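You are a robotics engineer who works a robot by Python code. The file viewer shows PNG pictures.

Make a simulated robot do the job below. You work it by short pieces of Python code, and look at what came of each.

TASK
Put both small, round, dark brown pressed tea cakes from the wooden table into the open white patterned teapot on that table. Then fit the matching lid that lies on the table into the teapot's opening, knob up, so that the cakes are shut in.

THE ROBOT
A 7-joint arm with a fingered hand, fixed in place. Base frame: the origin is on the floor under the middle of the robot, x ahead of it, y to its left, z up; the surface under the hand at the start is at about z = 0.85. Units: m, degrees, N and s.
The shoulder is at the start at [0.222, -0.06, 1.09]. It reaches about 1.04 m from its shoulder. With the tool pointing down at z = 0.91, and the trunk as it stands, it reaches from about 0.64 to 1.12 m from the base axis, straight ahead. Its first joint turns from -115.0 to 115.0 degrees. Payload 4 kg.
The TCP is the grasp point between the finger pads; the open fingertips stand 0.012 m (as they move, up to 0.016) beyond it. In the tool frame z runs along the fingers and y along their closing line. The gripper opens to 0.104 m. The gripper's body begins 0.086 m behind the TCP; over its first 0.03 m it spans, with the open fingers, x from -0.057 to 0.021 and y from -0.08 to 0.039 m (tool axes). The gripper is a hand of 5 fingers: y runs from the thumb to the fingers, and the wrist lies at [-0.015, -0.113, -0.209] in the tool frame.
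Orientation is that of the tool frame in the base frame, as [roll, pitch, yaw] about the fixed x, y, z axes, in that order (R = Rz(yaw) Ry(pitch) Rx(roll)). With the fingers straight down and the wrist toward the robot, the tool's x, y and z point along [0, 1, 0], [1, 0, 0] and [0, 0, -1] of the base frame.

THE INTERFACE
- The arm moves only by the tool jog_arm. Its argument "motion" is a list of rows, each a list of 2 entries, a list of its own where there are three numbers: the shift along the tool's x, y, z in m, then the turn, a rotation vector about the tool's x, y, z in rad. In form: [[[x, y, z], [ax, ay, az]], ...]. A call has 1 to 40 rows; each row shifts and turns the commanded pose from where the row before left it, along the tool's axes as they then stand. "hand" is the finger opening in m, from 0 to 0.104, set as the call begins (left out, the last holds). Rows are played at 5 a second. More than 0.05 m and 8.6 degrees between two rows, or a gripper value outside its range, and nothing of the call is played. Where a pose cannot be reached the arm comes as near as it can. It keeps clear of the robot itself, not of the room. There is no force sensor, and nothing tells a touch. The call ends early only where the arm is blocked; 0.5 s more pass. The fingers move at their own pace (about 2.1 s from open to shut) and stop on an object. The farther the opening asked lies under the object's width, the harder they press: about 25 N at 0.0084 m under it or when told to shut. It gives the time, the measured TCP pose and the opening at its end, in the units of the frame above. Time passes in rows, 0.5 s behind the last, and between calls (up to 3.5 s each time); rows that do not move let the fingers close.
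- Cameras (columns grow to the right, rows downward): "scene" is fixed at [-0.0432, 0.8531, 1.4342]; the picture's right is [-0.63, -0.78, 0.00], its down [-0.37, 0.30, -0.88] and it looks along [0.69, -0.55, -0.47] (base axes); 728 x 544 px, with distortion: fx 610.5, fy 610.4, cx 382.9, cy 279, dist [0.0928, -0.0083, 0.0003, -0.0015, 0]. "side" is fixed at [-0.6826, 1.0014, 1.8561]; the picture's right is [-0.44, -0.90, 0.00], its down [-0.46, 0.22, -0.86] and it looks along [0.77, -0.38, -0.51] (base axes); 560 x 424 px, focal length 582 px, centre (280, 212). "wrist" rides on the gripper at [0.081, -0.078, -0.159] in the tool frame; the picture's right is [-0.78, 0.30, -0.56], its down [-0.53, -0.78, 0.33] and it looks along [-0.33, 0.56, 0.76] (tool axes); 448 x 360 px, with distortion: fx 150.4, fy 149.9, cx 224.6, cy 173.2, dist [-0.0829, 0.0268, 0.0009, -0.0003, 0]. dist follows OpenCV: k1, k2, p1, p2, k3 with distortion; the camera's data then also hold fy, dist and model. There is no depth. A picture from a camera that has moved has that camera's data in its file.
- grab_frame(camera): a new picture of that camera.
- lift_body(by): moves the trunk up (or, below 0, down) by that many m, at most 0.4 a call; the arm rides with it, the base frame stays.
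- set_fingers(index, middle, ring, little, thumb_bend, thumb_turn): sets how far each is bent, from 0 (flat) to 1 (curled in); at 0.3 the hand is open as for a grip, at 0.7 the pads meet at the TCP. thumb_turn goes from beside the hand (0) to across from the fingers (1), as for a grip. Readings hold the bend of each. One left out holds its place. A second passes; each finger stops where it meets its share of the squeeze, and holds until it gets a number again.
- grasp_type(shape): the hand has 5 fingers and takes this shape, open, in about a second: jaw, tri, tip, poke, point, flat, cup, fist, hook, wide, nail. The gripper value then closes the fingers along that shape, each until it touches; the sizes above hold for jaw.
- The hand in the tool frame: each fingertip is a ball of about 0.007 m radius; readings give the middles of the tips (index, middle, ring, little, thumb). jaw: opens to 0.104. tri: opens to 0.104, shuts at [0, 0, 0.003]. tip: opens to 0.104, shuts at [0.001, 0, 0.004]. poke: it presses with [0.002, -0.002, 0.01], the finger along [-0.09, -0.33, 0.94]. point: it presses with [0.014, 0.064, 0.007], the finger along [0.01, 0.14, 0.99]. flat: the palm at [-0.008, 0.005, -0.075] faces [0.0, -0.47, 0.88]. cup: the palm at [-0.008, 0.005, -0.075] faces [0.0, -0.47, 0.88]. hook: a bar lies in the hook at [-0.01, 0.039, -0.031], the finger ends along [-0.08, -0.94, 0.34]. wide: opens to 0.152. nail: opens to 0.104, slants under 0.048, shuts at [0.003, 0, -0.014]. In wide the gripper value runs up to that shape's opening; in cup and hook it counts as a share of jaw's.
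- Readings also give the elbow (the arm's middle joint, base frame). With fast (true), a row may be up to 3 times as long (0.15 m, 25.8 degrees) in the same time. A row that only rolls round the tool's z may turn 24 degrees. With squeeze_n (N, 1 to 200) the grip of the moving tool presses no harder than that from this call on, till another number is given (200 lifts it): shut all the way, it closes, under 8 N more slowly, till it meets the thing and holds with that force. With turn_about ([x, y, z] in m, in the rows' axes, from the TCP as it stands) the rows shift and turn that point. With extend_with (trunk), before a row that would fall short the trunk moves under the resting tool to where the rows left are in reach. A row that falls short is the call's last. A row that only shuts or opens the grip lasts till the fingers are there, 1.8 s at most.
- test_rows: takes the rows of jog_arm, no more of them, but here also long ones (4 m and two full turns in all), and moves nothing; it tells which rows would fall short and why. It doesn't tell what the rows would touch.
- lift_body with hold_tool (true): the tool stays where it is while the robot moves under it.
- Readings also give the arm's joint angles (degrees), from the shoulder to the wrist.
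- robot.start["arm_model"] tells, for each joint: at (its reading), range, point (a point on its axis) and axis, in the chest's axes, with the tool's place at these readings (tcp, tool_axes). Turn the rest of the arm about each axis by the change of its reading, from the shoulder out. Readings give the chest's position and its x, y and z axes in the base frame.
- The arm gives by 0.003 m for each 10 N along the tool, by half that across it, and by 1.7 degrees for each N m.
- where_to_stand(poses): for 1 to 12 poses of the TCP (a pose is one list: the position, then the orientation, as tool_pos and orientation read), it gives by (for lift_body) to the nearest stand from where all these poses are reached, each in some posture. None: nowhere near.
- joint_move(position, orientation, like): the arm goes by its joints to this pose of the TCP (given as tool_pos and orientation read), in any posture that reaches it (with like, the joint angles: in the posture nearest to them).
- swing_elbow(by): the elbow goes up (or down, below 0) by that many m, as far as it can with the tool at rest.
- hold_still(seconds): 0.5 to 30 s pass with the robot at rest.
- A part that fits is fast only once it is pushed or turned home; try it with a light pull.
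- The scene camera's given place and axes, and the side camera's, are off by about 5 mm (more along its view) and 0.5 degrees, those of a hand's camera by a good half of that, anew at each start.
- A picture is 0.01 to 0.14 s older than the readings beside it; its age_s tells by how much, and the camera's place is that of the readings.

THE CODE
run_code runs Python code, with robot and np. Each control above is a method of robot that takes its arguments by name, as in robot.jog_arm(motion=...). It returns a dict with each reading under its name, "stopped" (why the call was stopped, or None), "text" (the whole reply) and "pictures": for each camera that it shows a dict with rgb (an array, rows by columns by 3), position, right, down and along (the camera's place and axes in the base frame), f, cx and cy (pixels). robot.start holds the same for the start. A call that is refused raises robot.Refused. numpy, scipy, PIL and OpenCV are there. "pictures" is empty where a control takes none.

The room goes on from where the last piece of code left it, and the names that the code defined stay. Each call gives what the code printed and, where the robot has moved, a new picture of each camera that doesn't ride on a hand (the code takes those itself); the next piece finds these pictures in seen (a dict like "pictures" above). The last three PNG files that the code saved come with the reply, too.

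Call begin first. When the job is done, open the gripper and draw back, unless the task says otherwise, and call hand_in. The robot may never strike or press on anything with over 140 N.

Request:
begin()

```text
The code runs in /workdir/runs/start0.
time_s: 0.0
tool_pos: [0.7308, 0.1051, 1.1424]
orientation: [-179.9, 0.0, 90.2]
opening: 0.1037
shape: jaw
bend: [0.3, 0.3, 0.3, 0.3, 0.3, 0.97]
fingertips: [[0.0057, 0.0575, 0.0033], [-0.0114, 0.0593, 0.0041], [-0.0286, 0.0587, -0.0002], [-0.0432, 0.0568, -0.0195], [-0.0003, -0.0588, 0.0014]]
joint angles: [-56.7, 6.3, -38.5, 115.5, -18.1, 25.5, 33.6]
elbow: [0.2841, -0.0078, 1.5066]
trunk travel left (down, up): [-0.625, 0.285]
chest position: [0.2221, 0.0001, 1.0891]
chest axes: [[1.0, 0.0004, -0.0008], [-0.0004, 1.0, 0.0], [0.0008, 0.0, 1.0]]
at 0 s; pictures: scene, side
```

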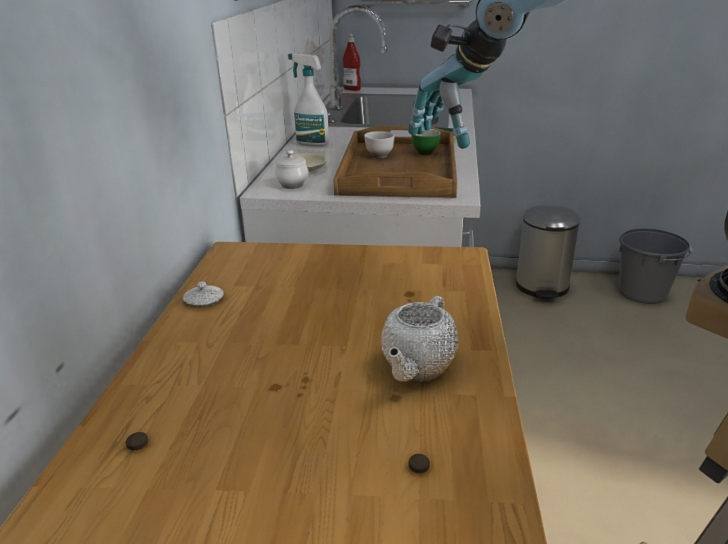

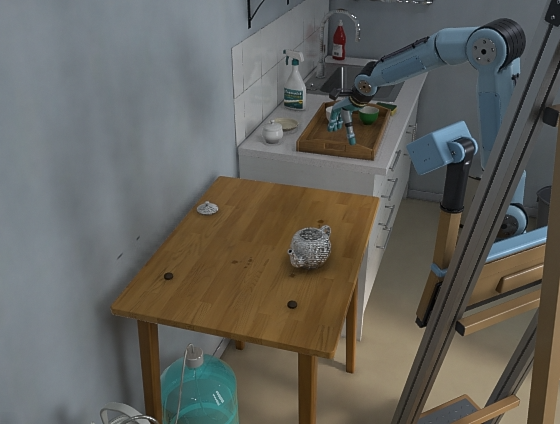

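```python
import json
from PIL import Image
s=robot.start
for k,v in s.items():
    if k=='pictures':
        for c,p in v.items():
            print(c,{a:(b if a!='rgb' else b.shape) for a,b in p.items()})
    else: print(k,v)
r=robot.grab_frame(camera='wrist')
print(r.keys())
for c,p in r['pictures'].items():
    print(c,{a:(b if a!='rgb' else b.shape) for a,b in p.items()})
    Image.fromarray(p['rgb']).resize((1344,1080),Image.LANCZOS).save('w.png')
Image.fromarray(s['pictures']['scene']['rgb']).resize((1456,1088),Image.LANCZOS).save('sc.png')
```

```text
stopped None
text time_s: 0.0
tool_pos: [0.7308, 0.1051, 1.1424]
orientation: [-179.9, 0.0, 90.2]
opening: 0.1037
shape: jaw
bend: [0.3, 0.3, 0.3, 0.3, 0.3, 0.97]
fingertips: [[0.0057, 0.0575, 0.0033], [-0.0114, 0.0593, 0.0041], [-0.0286, 0.0587, -0.0002], [-0.0432, 0.0568, -0.0195], [-0.0003, -0.0588, 0.0014]]
joint angles: [-56.7, 6.3, -38.5, 115.5, -18.1, 25.5, 33.6]
elbow: [0.2841, -0.0078, 1.5066]
trunk travel left (down, up): [-0.625, 0.285]
chest position: [0.2221, 0.0001, 1.0891]
chest axes: [[1.0, 0.0004, -0.0008], [-0.0004, 1.0, 0.0], [0.0008, 0.0, 1.0]]
time_s 0.0
tool_pos [0.7308, 0.1051, 1.1424]
orientation [-179.9, 0.0, 90.2]
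opening 0.1037
shape jaw
bend [0.3, 0.3, 0.3, 0.3, 0.3, 0.97]
fingertips [[0.0057, 0.0575, 0.0033], [-0.0114, 0.0593, 0.0041], [-0.0286, 0.0587, -0.0002], [-0.0432, 0.0568, -0.0195], [-0.0003, -0.0588, 0.0014]]
joint angles [-56.7, 6.3, -38.5, 115.5, -18.1, 25.5, 33.6]
elbow [0.2841, -0.0078, 1.5066]
trunk travel left (down, up) [-0.625, 0.285]
chest position [0.2221, 0.0001, 1.0891]
chest axes [[1.0, 0.0004, -0.0008], [-0.0004, 1.0, 0.0], [0.0008, 0.0, 1.0]]
scene {'position': array([-0.0432,  0.8531,  1.4342]), 'right': array([-0.6268, -0.7792,  0.    ]), 'down': array([-0.367 ,  0.2952, -0.8821]), 'along': array([ 0.6873, -0.5529, -0.471 ]), 'f': 610.5, 'cx': 382.9, 'cy': 279.0, 'fy': 610.4, 'dist': array([ 0.0928, -0.0083,  0.0003, -0.0015,  0.    ]), 'model': 'radial', 'age_s': 0.032, 'rgb': (544, 728, 3)}
wrist {'position': array([0.6525, 0.1853, 1.3025]), 'right': array([ 0.2983, -0.775 ,  0.5572]), 'down': array([-0.7768, -0.5362, -0.3301]), 'along': array([ 0.5546, -0.3343, -0.762 ]), 'f': 150.4, 'cx': 224.6, 'cy': 173.2, 'fy': 149.9, 'dist': array([-0.0829,  0.0268,  0.0009, -0.0003,  0.    ]), 'model': 'radial', 'age_s': 0.02, 'rgb': (360, 448, 3)}
side {'position': array([-0.6826,  1.0014,  1.8561]), 'right': array([-0.4381, -0.8989,  0.    ]), 'down': array([-0.4615,  0.2249, -0.8582]), 'along': array([ 0.7714, -0.3759, -0.5134]), 'f': 582.5, 'cx': 280.0, 'cy': 212.0, 'age_s': 0.026, 'rgb': (424, 560, 3)}
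arm_model {'at': [-56.72, 6.34, -38.51, 115.49, -18.07, 25.47, 33.58], 'range': [[-112.0, 112.0], [-18.0, 155.0], [-147.0, 147.0], [2.0, 147.0], [-164.0, 164.0], [-115.0, 115.0], [-172.0, 172.0]], 'point': [[-0.0008, -0.06, -0.0995], [-0.0009, -0.06, 0.0005], [0.0067, -0.0483, 0.127], [0.0624, -0.0086, 0.4185], [0.1807, 0.0288, 0.3922], [0.3928, 0.0899, 0.2631], [0.4349, 0.09, 0.2073]], 'axis': [[0.0008, 0.0, -1.0], [-0.836, 0.5487, -0.0007], [0.0598, 0.0922, 0.9939], [-0.3146, 0.9467, -0.0689], [0.8294, 0.2389, -0.5049], [-0.4423, 0.833, -0.3324], [0.6021, 0.001, -0.7984]], 'slides': [False, False, False, False, False, False, False], 'tcp': [0.5063, 0.1051, 0.054], 'tool_axes': [[-0.0008, 1.0, 0.0007], [1.0, 0.0008, 0.0003], [0.0003, 0.0007, -1.0]]}
dict_keys(['stopped', 'text', 'taken', 'pictures'])
wrist {'position': array([0.6525, 0.1853, 1.3025]), 'right': array([ 0.2983, -0.775 ,  0.5572]), 'down': array([-0.7768, -0.5362, -0.3301]), 'along': array([ 0.5546, -0.3343, -0.762 ]), 'f': 150.4, 'cx': 224.6, 'cy': 173.2, 'fy': 149.9, 'dist': array([-0.0829,  0.0268,  0.0009, -0.0003,  0.    ]), 'model': 'radial', 'age_s': 0.02, 'rgb': (360, 448, 3)}
at 0 s; pictures: w.png, sc.png
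```

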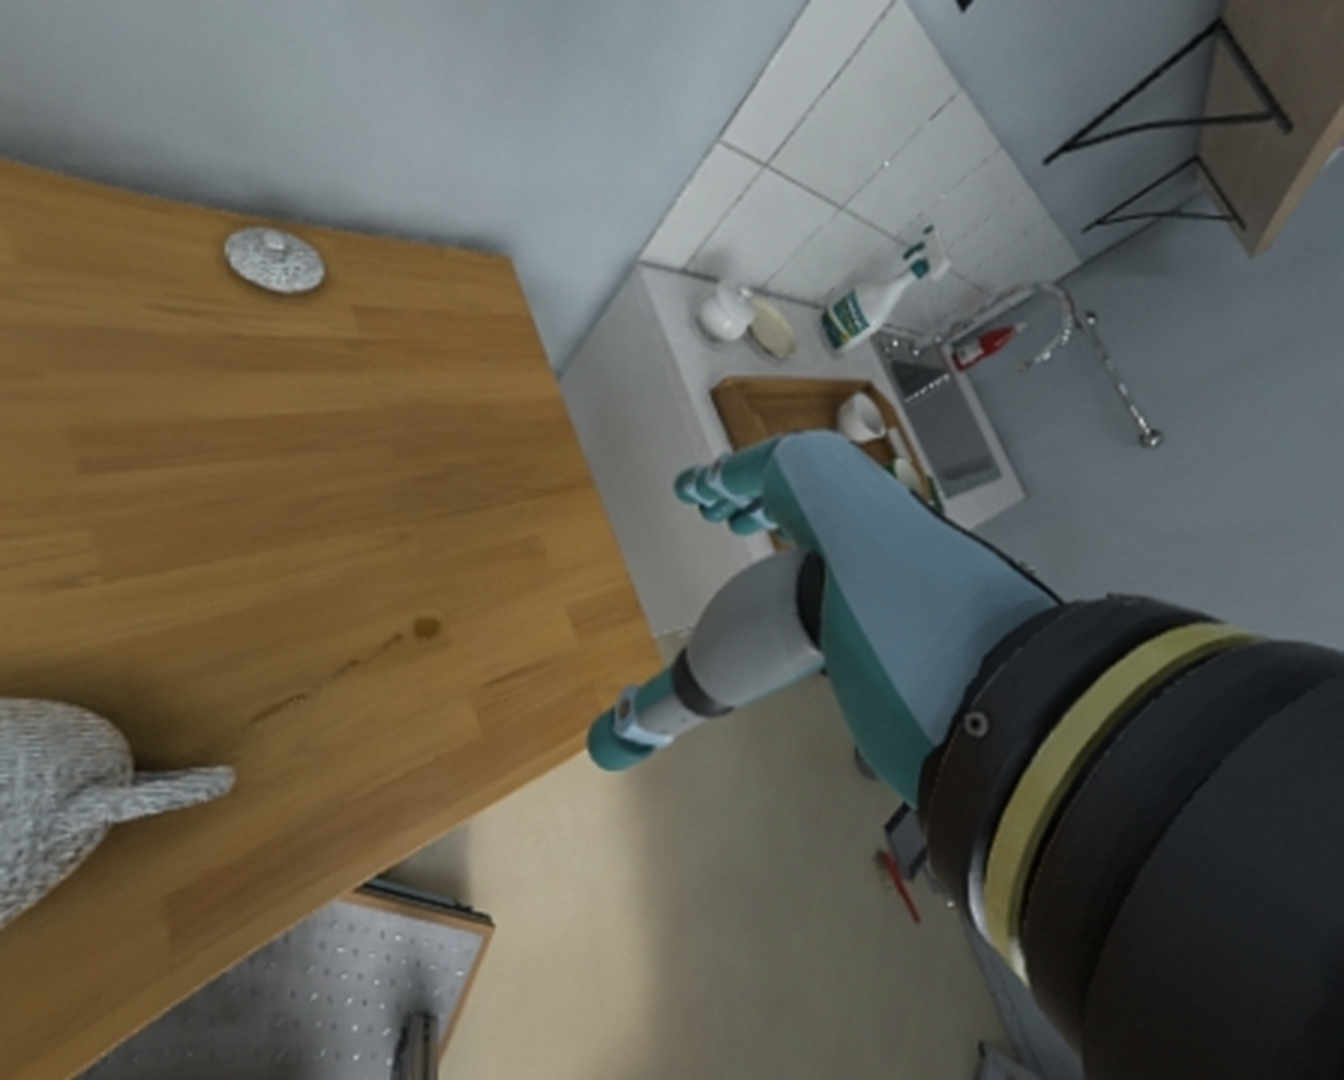

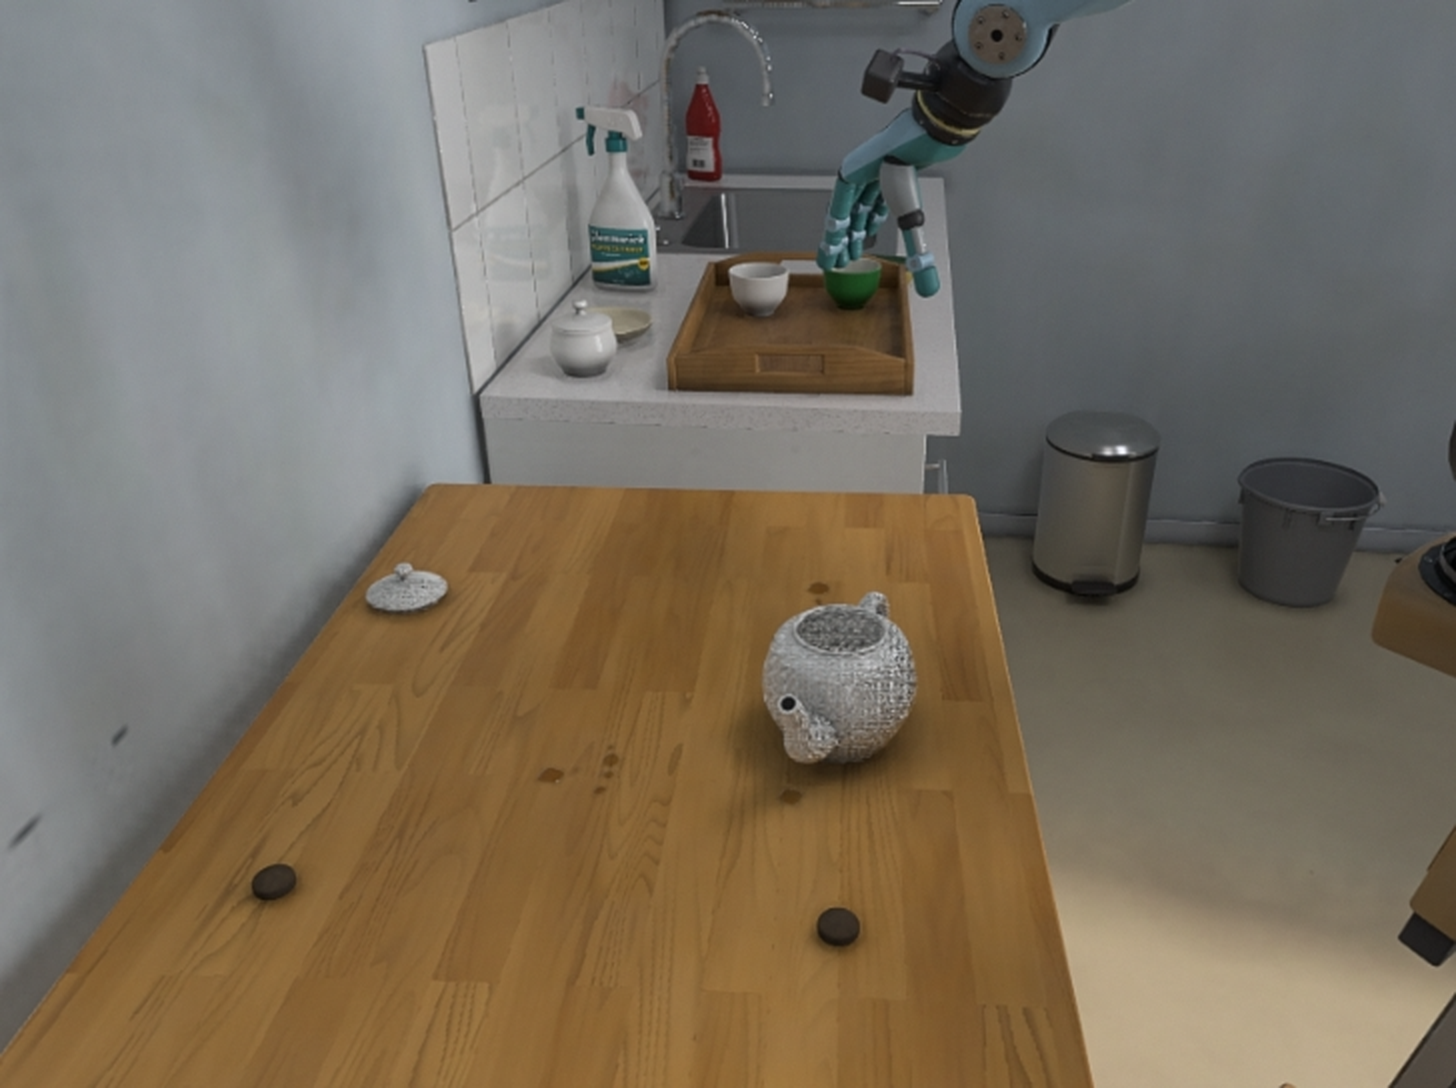

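```python
import cv2
from scipy.spatial.transform import Rotation as Rot
def Kd(p):
    K=np.array([[p['f'],0,p['cx']],[0,p.get('fy',p['f']),p['cy']],[0,0,1.]])
    d=np.array(p.get('dist',np.zeros(5)),float)
    return K,d
def Rc(p):
    M=np.stack([p['right'],p['down'],p['along']],1)
    u,_,vt=np.linalg.svd(M); return u@vt
def ray(p,uv):
    K,d=Kd(p)
    n=cv2.undistortPointsIter(np.array([[uv]],float),K,d,None,None,(cv2.TERM_CRITERIA_COUNT|cv2.TERM_CRITERIA_EPS,100,1e-10))[0,0]
    v=Rc(p)@np.array([n[0],n[1],1]); return np.array(p['position']),v/np.linalg.norm(v)
def proj(p,X):
    K,d=Kd(p); X=np.atleast_2d(X)
    Xc=(X-p['position'])@Rc(p)
    uv,_=cv2.projectPoints(Xc,np.zeros(3),np.zeros(3),K,d); return uv[:,0]
def onz(p,uv,z):
    o,v=ray(p,uv); return o+v*(z-o[2])/v[2]
def tri(obs):
    A=np.zeros((3,3));b=np.zeros(3)
    for p,uv in obs:
        o,v=ray(p,uv);M=np.eye(3)-np.outer(v,v);A+=M;b+=M@o
    X=np.linalg.solve(A,b)
    return X,[np.round(proj(p,X)[0]-uv,1) for p,uv in obs]
def crop(p,c,h,S=8,grid=True,marks=None):
    im=p['rgb'] if isinstance(p,dict) else p
    x0=int(round(c[0]))-h;y0=int(round(c[1]))-h
    I=Image.fromarray(im).crop((x0,y0,x0+2*h,y0+2*h)).resize((2*h*S,2*h*S),Image.BICUBIC)
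    a=np.array(I)
    if grid:
        st=10 if h<=45 else 20
        for x in range((x0//st+1)*st,x0+2*h,st):
            X=int((x-x0+.5)*S);cv2.line(a,(X,0),(X,8),(255,255,0),1);cv2.putText(a,str(x),(X-12,20),0,0.38,(255,255,0),1)
        for y in range((y0//st+1)*st,y0+2*h,st):
            Y=int((y-y0+.5)*S);cv2.line(a,(0,Y),(8,Y),(255,255,0),1);cv2.putText(a,str(y),(10,Y+4),0,0.38,(255,255,0),1)
    if marks is not None:
        for m in marks:
            cv2.circle(a,(int((m[0]-x0+.5)*S),int((m[1]-y0+.5)*S)),2,(255,0,0),-1)
    return a
def save(a,n): Image.fromarray(a).save(n)
P0=s['pictures']
sc=P0['scene'];sd=P0['side'];w0=P0['wrist']
save(np.vstack([np.hstack([crop(sc,(203,294),30),crop(sc,(137,441),30),crop(sc,(419,463),30)]),np.hstack([crop(sd,(207,208),30),crop(sd,(168,276),30),crop(sd,(292,304),30)])]),'a.png')
save(np.hstack([crop(sc,(420,338),50,7),crop(sd,(310,247),35,10)]),'b.png')
print(tri([(sc,(137,441)),(sd,(168.5,276))]))
print(tri([(sc,(419,463)),(sd,(292,304))]))
print(tri([(sc,(201,284)),(sd,(207,202)),(w0,(91,80))]))
print(tri([(sc,(214,242)),(sd,(220,176)),(w0,(170,85))]))
print(tri([(sc,(487,247)),(sd,(379,197))]))
```

```text
(array([0.66507008, 0.70576213, 0.84061058]), [array([ 3.7, -0.1]), array([-1.6, -0.2])])
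(array([0.39124363, 0.44275044, 0.84479727]), [array([ 0.2, -0.5]), array([-0.1,  0.2])])
(array([0.9595531 , 0.48050904, 0.88048116]), [array([1.6, 0.6]), array([-1.5, -1.2]), array([0.1, 1.4])])
(array([1.18703696, 0.35067565, 0.84712358]), [array([2., 1.]), array([-1.8, -1.9]), array([-0.3,  1.4])])
(array([ 0.75327128, -0.07986959,  0.86549549]), [array([0.6, 1.6]), array([-0.2, -1.1])])
at 0 s; pictures: a.png, b.png
```

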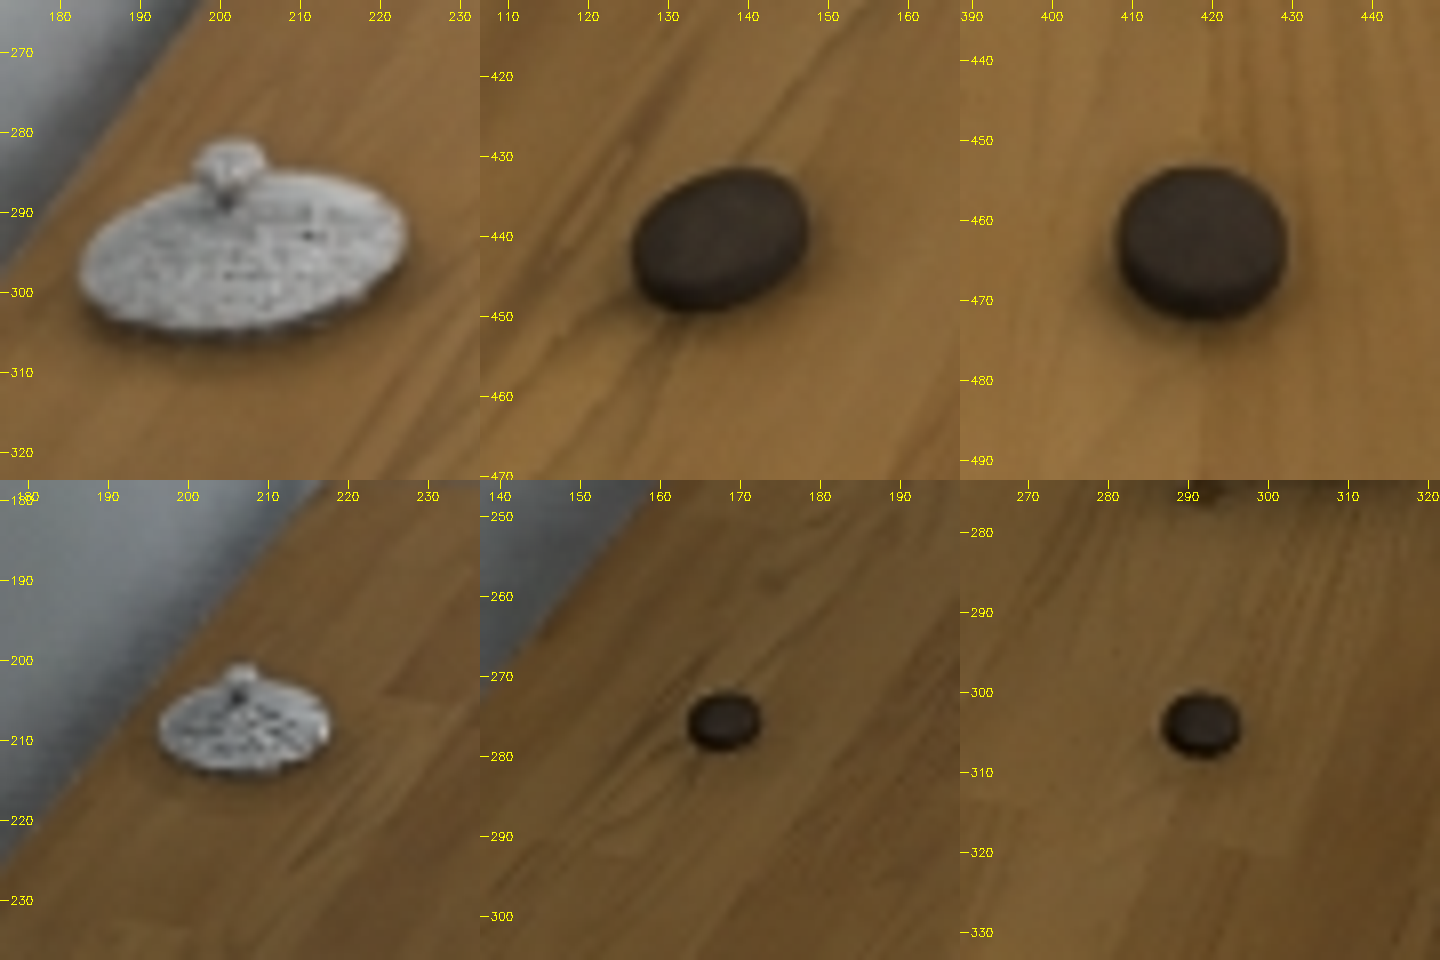

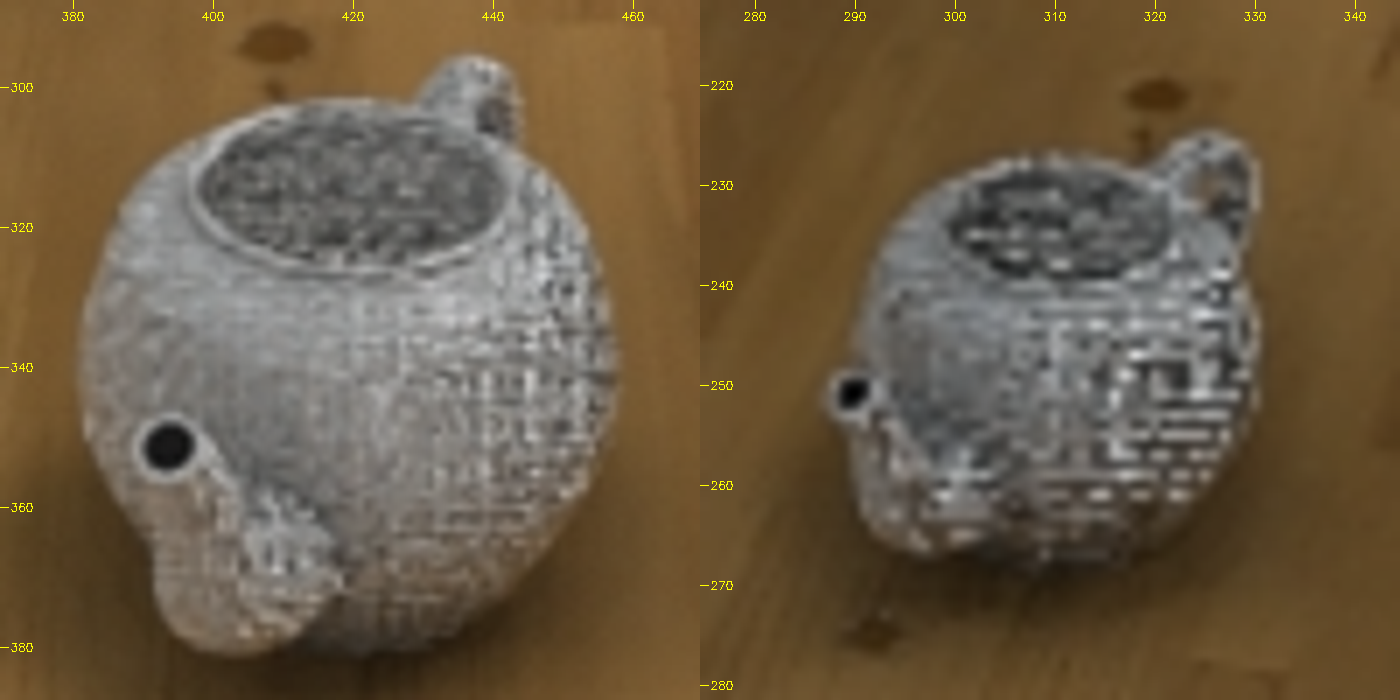

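```python
print('open',tri([(sc,(420,314.5)),(sd,(310.5,233.7))]))
print('spout',tri([(sc,(393.7,351.3)),(sd,(289.8,250.7))]))
print('knot',tri([(sc,(409,294)),(sd,(320.2,221)),(w0,(142,209.3))]))
for n,uv in dict(A=(418.7,462.7),B=(137,440.5),lid=(203,295),c1=(214,242),c2=(487,247),e1=(0,526),e2=(545,543),e3=(110,380)).items():
    print(n,onz(sc,uv,0.85).round(3))
for uv in [(110,312),(333,350),(220,176),(379,197)]: print(onz(sd,uv,0.85).round(3))
for z in (0.94,0.95,0.96):
    a=onz(sc,(398,314.5),z);b=onz(sc,(442,314.5),z);print(z,(a+b)/2,np.linalg.norm(a-b))
a=onz(sc,(182.5,297),0.86);b=onz(sc,(223.5,292.5),0.86);print(np.linalg.norm(a-b))
a=onz(sc,(408,462.5),0.855);b=onz(sc,(429.5,462.5),0.855);print(np.linalg.norm(a-b))
for yaw in (90,120,135,150,170):
    print(yaw,[robot.where_to_stand(poses=[[x,y,z,180,0,yaw]])['text'] for x,y,z in [(0.39,0.44,0.86),(0.665,0.70,0.86),(0.96,0.48,0.88),(0.56,0.33,0.98)]])
```

```text
open (array([0.54754247, 0.30407968, 0.94074702]), [array([0.2, 1.1]), array([-0. , -0.6])])
spout (array([0.50542539, 0.39199704, 0.93371342]), [array([0., 1.]), array([ 0. , -0.5])])
knot (array([0.72602042, 0.17073181, 0.85000666]), [array([-0.5,  1.3]), array([-0.8, -0.9]), array([0.5, 1.3])])
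A [0.387 0.447 0.85 ]
B [0.658 0.712 0.85 ]
lid [0.975 0.477 0.85 ]
c1 [1.189 0.354 0.85 ]
c2 [ 0.782 -0.111  0.85 ]
e1 [0.619 0.873 0.85 ]
e2 [0.212 0.417 0.85 ]
e3 [0.815 0.697 0.85 ]
[0.566 0.887 0.85 ]
[0.191 0.434 0.85 ]
[1.164 0.352 0.85 ]
[ 0.769 -0.093  0.85 ]
0.94 [0.55097598 0.30136796 0.94      ] 0.06813630118914185
0.95 [0.53895299 0.31253211 0.95      ] 0.06675758202303211
0.96 [0.52693    0.32369625 0.96      ] 0.06537886285692229
0.07373645309592639
0.027554716252111942
90 ['by: 0.0', 'by: None', 'by: None', 'by: 0.0']
120 ['by: -0.1', 'by: None', 'by: None', 'by: 0.0']
135 ['by: 0.0', 'by: -0.1', 'by: None', 'by: 0.0']
150 ['by: 0.0', 'by: -0.1', 'by: None', 'by: 0.0']
170 ['by: 0.0', 'by: None', 'by: None', 'by: 0.0']
at 0 s; pictures: scene, side
```

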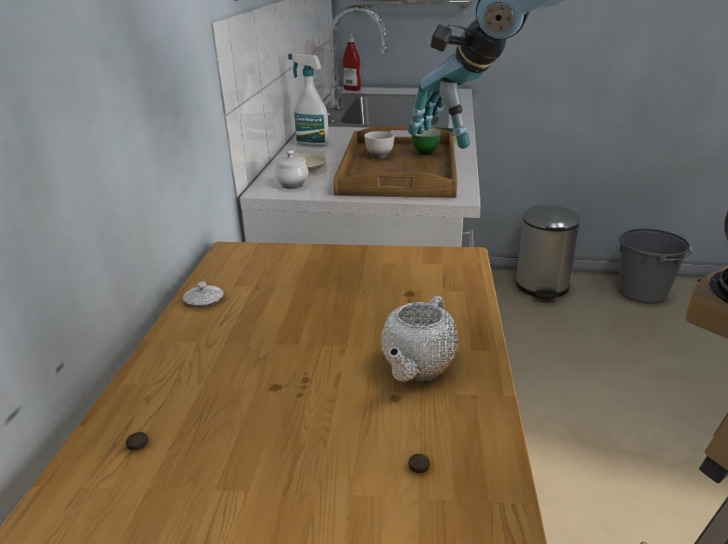

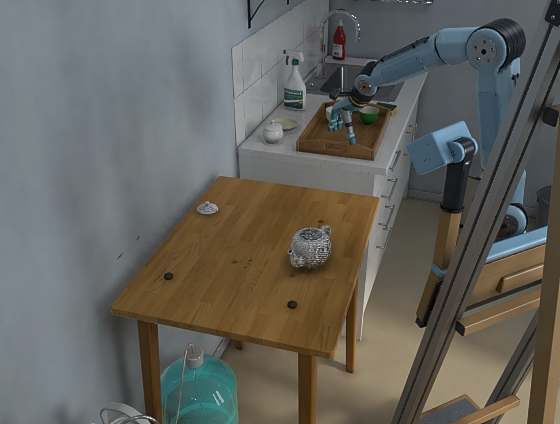

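```python
def Rdown(yaw,lean=0,side=0):
    # lean>0: fingers point outward (toward tool +y)
    return Rot.from_euler('xyz',[180,0,yaw],degrees=True)*Rot.from_euler('x',-lean,degrees=True)*Rot.from_euler('y',side,degrees=True)
def eul(R): return list(R.as_euler('xyz',degrees=True))
print(Rdown(90,20).as_matrix().round(2))
for lean in (0,5,10,15,20,30):
    print(lean,[ (yaw,robot.where_to_stand(poses=[[0.962,0.48,0.88]+eul(Rdown(yaw,lean))])['text'][4:]) for yaw in (100,110,120,125,130,140,150)])
print(robot.where_to_stand(poses=[[0.962,0.48,0.88]+eul(Rdown(125,20))]))
for lean in (0,5,10):
    print('B',lean,[ (yaw,robot.where_to_stand(poses=[[0.662,0.708,0.855]+eul(Rdown(yaw,lean))])['text'][4:]) for yaw in (120,130,140,150,160,170)])
```

```text
[[ 0.    0.94  0.34]
 [ 1.   -0.   -0.  ]
 [-0.    0.34 -0.94]]
0 [(100, 'None'), (110, 'None'), (120, 'None'), (125, 'None'), (130, 'None'), (140, 'None'), (150, 'None')]
5 [(100, 'None'), (110, 'None'), (120, 'None'), (125, 'None'), (130, 'None'), (140, 'None'), (150, 'None')]
10 [(100, 'None'), (110, '-0.1'), (120, '-0.1'), (125, '-0.1'), (130, '-0.1'), (140, 'None'), (150, 'None')]
15 [(100, '-0.1'), (110, '-0.1'), (120, '-0.1'), (125, '-0.1'), (130, '-0.1'), (140, '-0.1'), (150, '-0.1')]
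20 [(100, '-0.1'), (110, '-0.1'), (120, '-0.1'), (125, '-0.1'), (130, '-0.1'), (140, '-0.1'), (150, '-0.1')]
30 [(100, '-0.1'), (110, '-0.1'), (120, '-0.1'), (125, '-0.1'), (130, '-0.1'), (140, '-0.1'), (150, '-0.2')]
{'stopped': None, 'text': 'by: -0.1', 'by': -0.1, 'pictures': {}}
B 0 [(120, 'None'), (130, 'None'), (140, 'None'), (150, 'None'), (160, 'None'), (170, 'None')]
B 5 [(120, '-0.1'), (130, '0.0'), (140, '-0.1'), (150, '-0.1'), (160, '-0.1'), (170, '-0.1')]
B 10 [(120, '-0.1'), (130, '-0.1'), (140, '-0.1'), (150, '-0.1'), (160, '-0.1'), (170, '-0.1')]
at 0 s; pictures: scene, side
```

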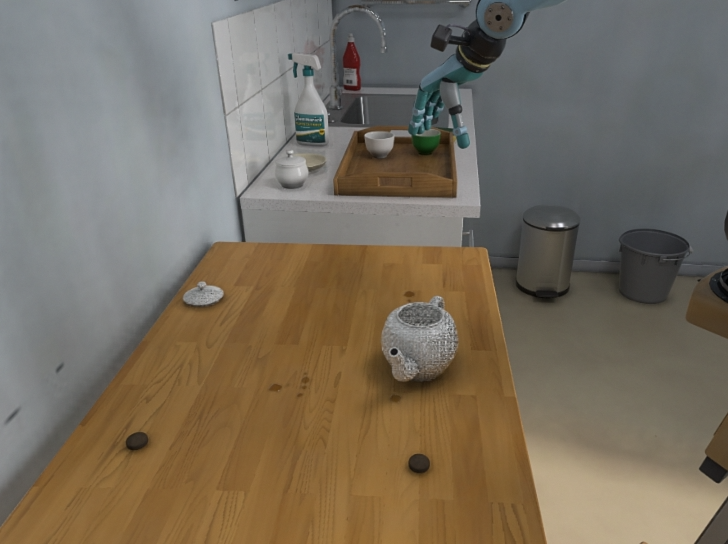

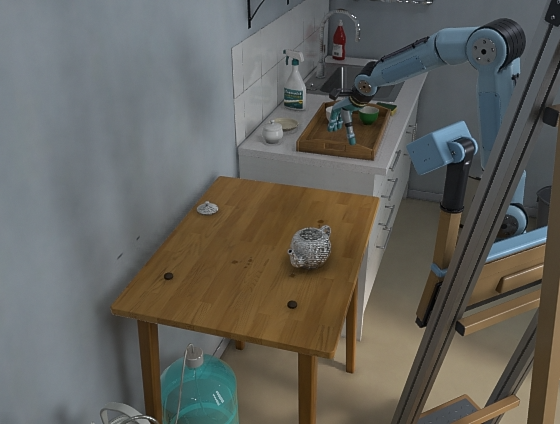

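```python
from scipy.optimize import least_squares
from scipy.spatial.transform import Slerp
am=s['arm_model']
def fk(q):
    T=np.eye(4); pts=[]
    for i in range(7):
        a=np.array(am['axis'][i]);a=a/np.linalg.norm(a);p=np.array(am['point'][i])
        pts.append((T@np.r_[p,1])[:3])
        R=Rot.from_rotvec(a*np.radians(q[i]-am['at'][i])).as_matrix()
        M=np.eye(4);M[:3,:3]=R;M[:3,3]=p-R@p
        T=T@M
    return (T@np.r_[am['tcp'],1])[:3],T[:3,:3]@np.array(am['tool_axes']).T,np.array(pts)
for e in (2,10,20,30,40,50,60):
    q=list(am['at']);q[3]=e;_,_,pts=fk(q);print(e,np.linalg.norm(pts[5]-pts[1]).round(4),end='; ')
cur=dict(s)
def upd(r):
    global cur
    if 'tool_pos' in r: cur=r
    return r
def pose(): return np.array(cur['tool_pos']),Rot.from_euler('xyz',cur['orientation'],degrees=True)
def rows_to(p0,R0,p1,R1,step=0.03,ang=6):
    p1=np.array(p1,float)
    d=np.linalg.norm(p1-p0);rv=(R0.inv()*R1).as_rotvec();a=np.degrees(np.linalg.norm(rv))
    n=max(1,int(np.ceil(max(d/step,a/ang))))
    rows=[];R=R0
    for i in range(n):
        rows.append([list(map(float,R.inv().apply((p1-p0)/n))),list(map(float,rv/n))])
        R=R*Rot.from_rotvec(rv/n)
    return rows
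def show(r=None):
    r=r or cur
    print('t',r['time_s'],'pos',r['tool_pos'],'ori',r['orientation'],'open',r['opening'],'stop',r['stopped'],'q',r['joint angles'],'elb',r['elbow'])
def go(p,R=None,step=0.03,ang=6,quiet=False,**kw):
    p0,R0=pose()
    if R is None: R=R0
    rows=rows_to(p0,R0,p,R,step,ang)
    for i in range(0,len(rows),40):
        r=upd(robot.jog_arm(motion=rows[i:i+40],**kw))
        if r['stopped']: print('STOPPED',r['stopped']);break
    if not quiet: show()
    return r
def test(p,R,p0=None,R0=None):
    a,b=pose()
    return robot.test_rows(motion=rows_to(a,b,p,R,0.045,8))['text']
def grab(c): return robot.grab_frame(camera=c)['pictures'][c]
print()
print(test([0.62,0.30,1.14],Rdown(125)))
print(test([0.40,0.44,1.10],Rdown(150)))
```

```text
2 0.8013; 10 0.804; 20 0.8018; 30 0.7936; 40 0.7794; 50 0.7592; 60 0.7333; 
every row is in reach
fingertips at the last pose, as now bent (base frame): [[0.663, 0.338, 1.138], [0.673, 0.325, 1.137], [0.683, 0.311, 1.141], [0.69, 0.298, 1.16], [0.57, 0.267, 1.138]]
every row is in reach
fingertips at the last pose, as now bent (base frame): [[0.423, 0.494, 1.097], [0.438, 0.487, 1.096], [0.453, 0.478, 1.1], [0.464, 0.469, 1.119], [0.369, 0.39, 1.098]]
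at 0 s; pictures: scene, side
```

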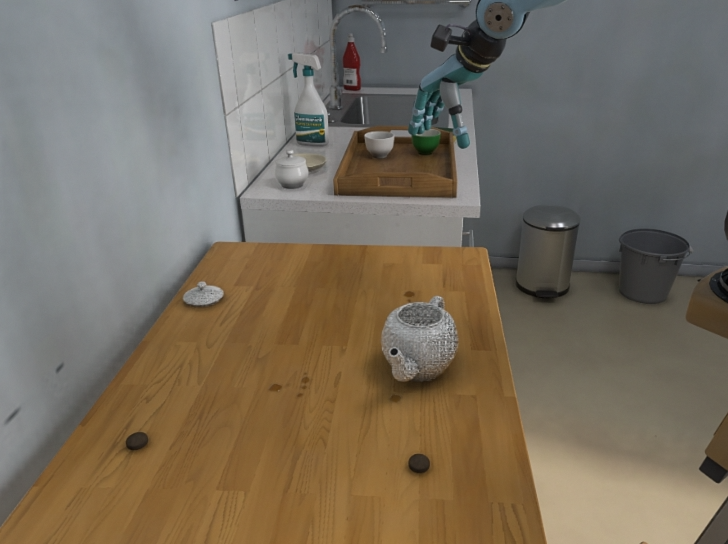

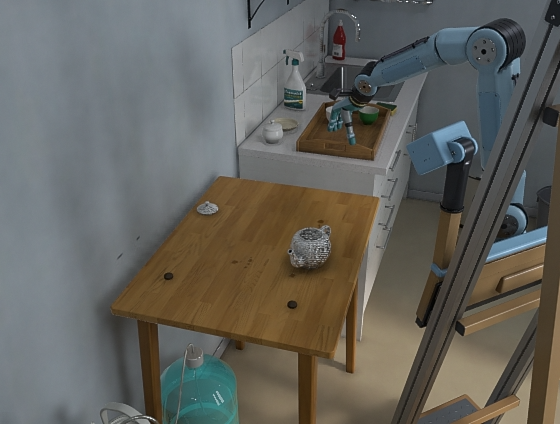

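```python
views=[]
def snap(name=None):
    w=grab('wrist'); w['tool']=pose(); w['tips']=cur['fingertips']; views.append(w)
    if name: Image.fromarray(w['rgb']).resize((1344,1080),Image.BICUBIC).save(name)
    return w
w0['tool']=pose();views.append(w0)
go([0.66,0.25,1.12],Rdown(120))
snap('w1.png')
go([0.56,0.32,1.06],Rdown(135))
snap('w2.png')
```

```text
t 1.9 pos [0.66, 0.2502, 1.1197] ori [-179.9, 0.1, 119.8] open 0.1037 stop None q [-54.6, 6.9, -21.4, 117.5, -0.4, 19.2, 4.7] elb [0.2829, 0.0007, 1.5073]
t 3.6 pos [0.5593, 0.3209, 1.0602] ori [179.9, 0.1, 134.8] open 0.1037 stop None q [-59.1, 8.0, -12.5, 126.6, 1.5, 8.4, 1.0] elb [0.2793, 0.0201, 1.5055]
at 4 s; pictures: scene, side, w1.png, w2.png
```

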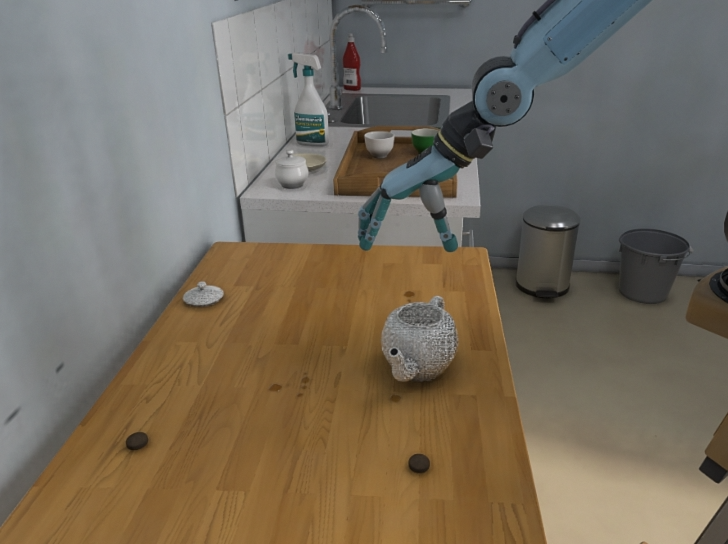

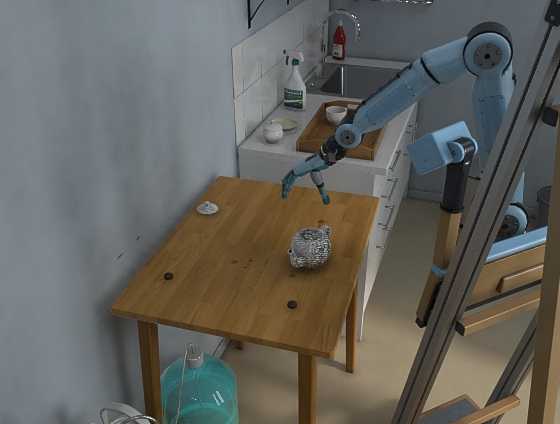

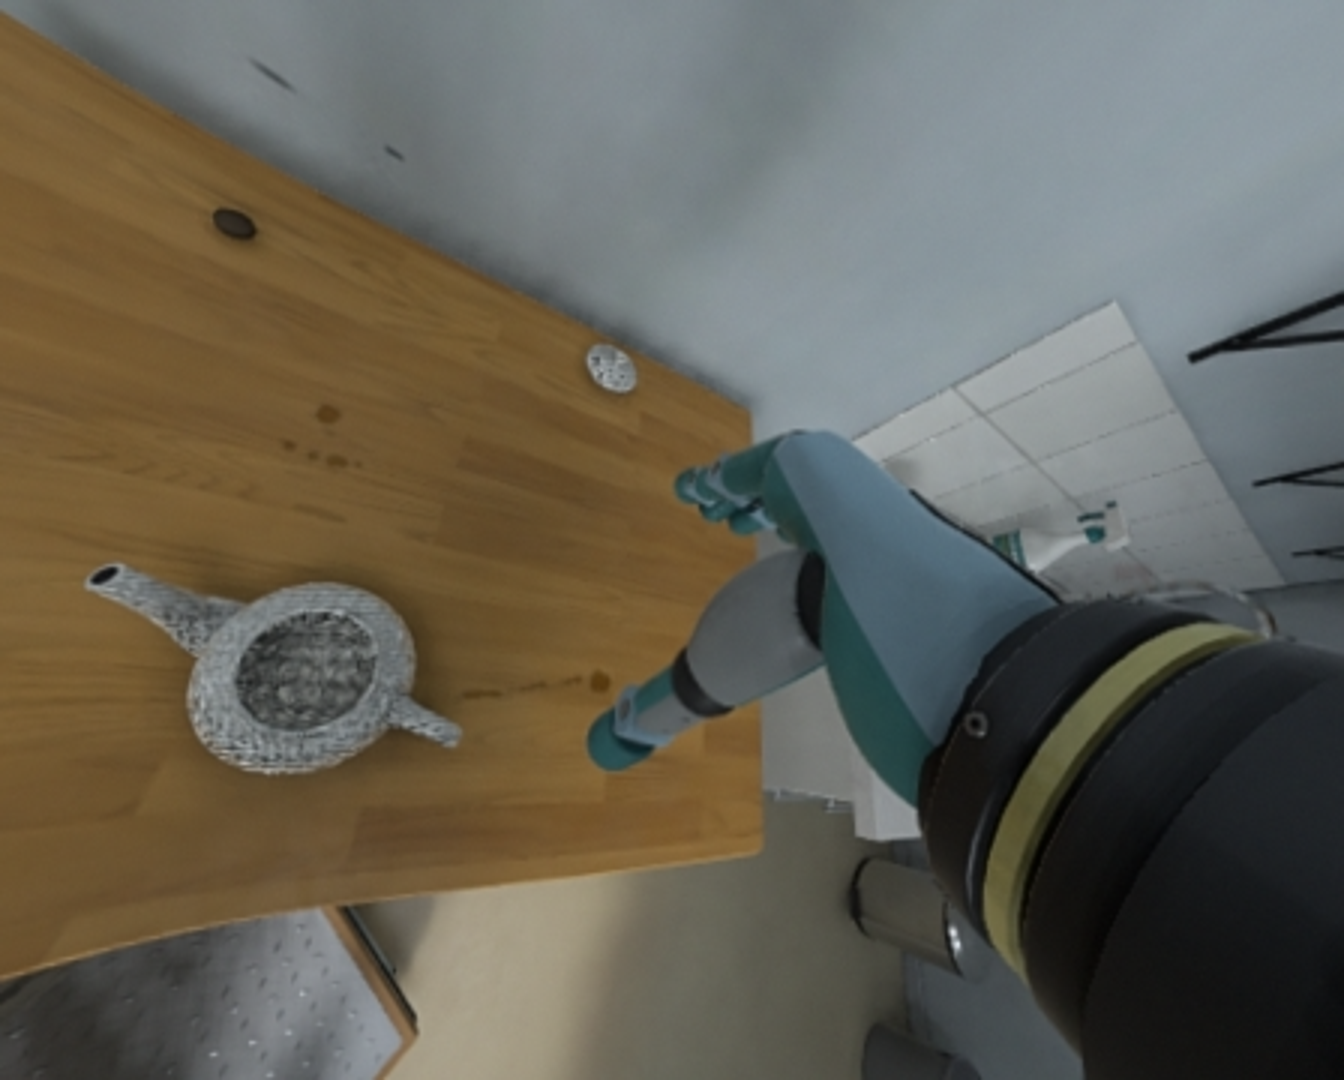

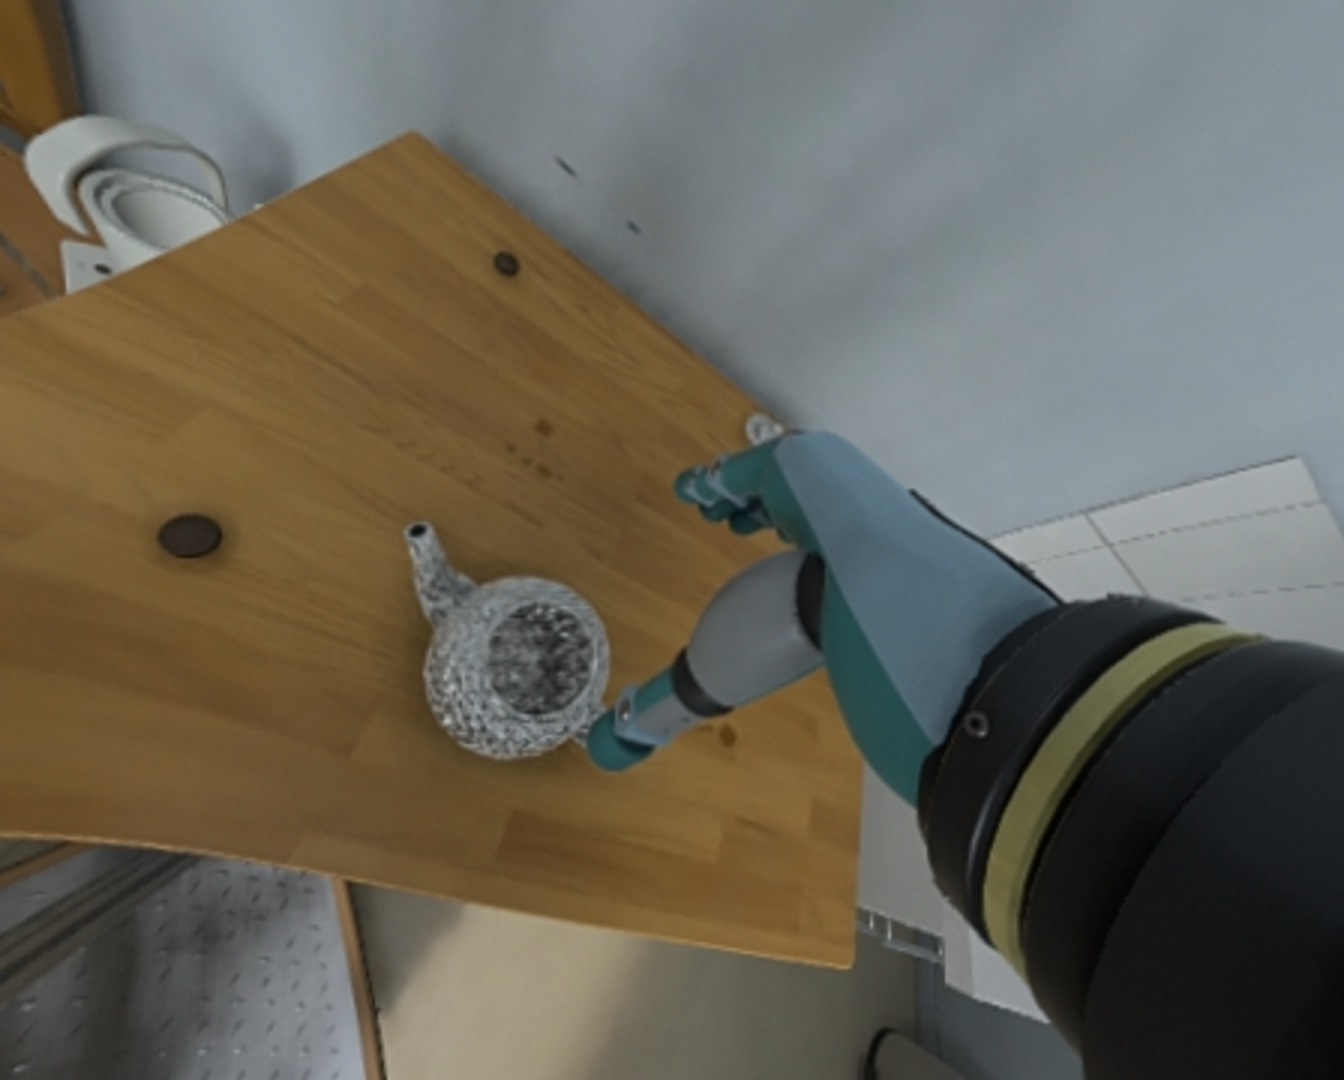

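```python
sc_list=[(seen['scene'],pose(),cur['fingertips'],seen['side'])]
def snap_all():
    w=snap(); sc_list.append((grab('scene'),pose(),cur['fingertips'],grab('side'))); return w
go([0.42,0.43,1.04],Rdown(150)); snap_all()
go([0.42,0.47,0.95],Rdown(160)); snap_all()
go([0.60,0.58,0.98],Rdown(150)); snap_all()
go([0.74,0.48,0.98],Rdown(130)); snap_all()
go([0.84,0.40,0.98],Rdown(115,5)); snap_all()
ims=[cv2.resize(v['rgb'],None,fx=1.5,fy=1.5,interpolation=cv2.INTER_CUBIC) for v in views[3:]]
ims.append(ims[0]*0)
save(np.vstack([np.hstack(ims[:3]),np.hstack(ims[3:6])]),'a.png')
```

```text
t 6.2 pos [0.419, 0.4282, 1.043] ori [179.6, -0.2, 150.2] open 0.1037 stop None q [-84.3, 11.9, -18.1, 125.3, -7.8, 6.3, 15.2] elb [0.2448, 0.0636, 1.4974]
t 7.5 pos [0.4173, 0.4718, 0.9503] ori [-179.6, 0.0, 159.9] open 0.1038 stop None q [-66.6, 25.3, 1.5, 122.2, -8.5, -4.2, 6.5] elb [0.3057, 0.1396, 1.4542]
t 9.7 pos [0.6013, 0.5767, 0.9799] ori [-179.9, 0.0, 150.3] open 0.1038 stop None q [-53.2, 40.7, 6.8, 86.8, -8.8, 15.9, 4.3] elb [0.401, 0.1877, 1.3862]
t 11.4 pos [0.7396, 0.4798, 0.9794] ori [179.8, -0.3, 130.0] open 0.1038 stop None q [-47.9, 40.9, -3.0, 86.4, -5.8, 15.7, 11.5] elb [0.4294, 0.1676, 1.3824]
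t 13.4 pos [0.8394, 0.4011, 0.9821] ori [174.8, 0.2, 114.9] open 0.1038 stop None q [-46.7, 43.1, -13.8, 84.9, -4.0, 11.8, 18.7] elb [0.445, 0.1626, 1.3728]
at 13 s; pictures: scene, side
```

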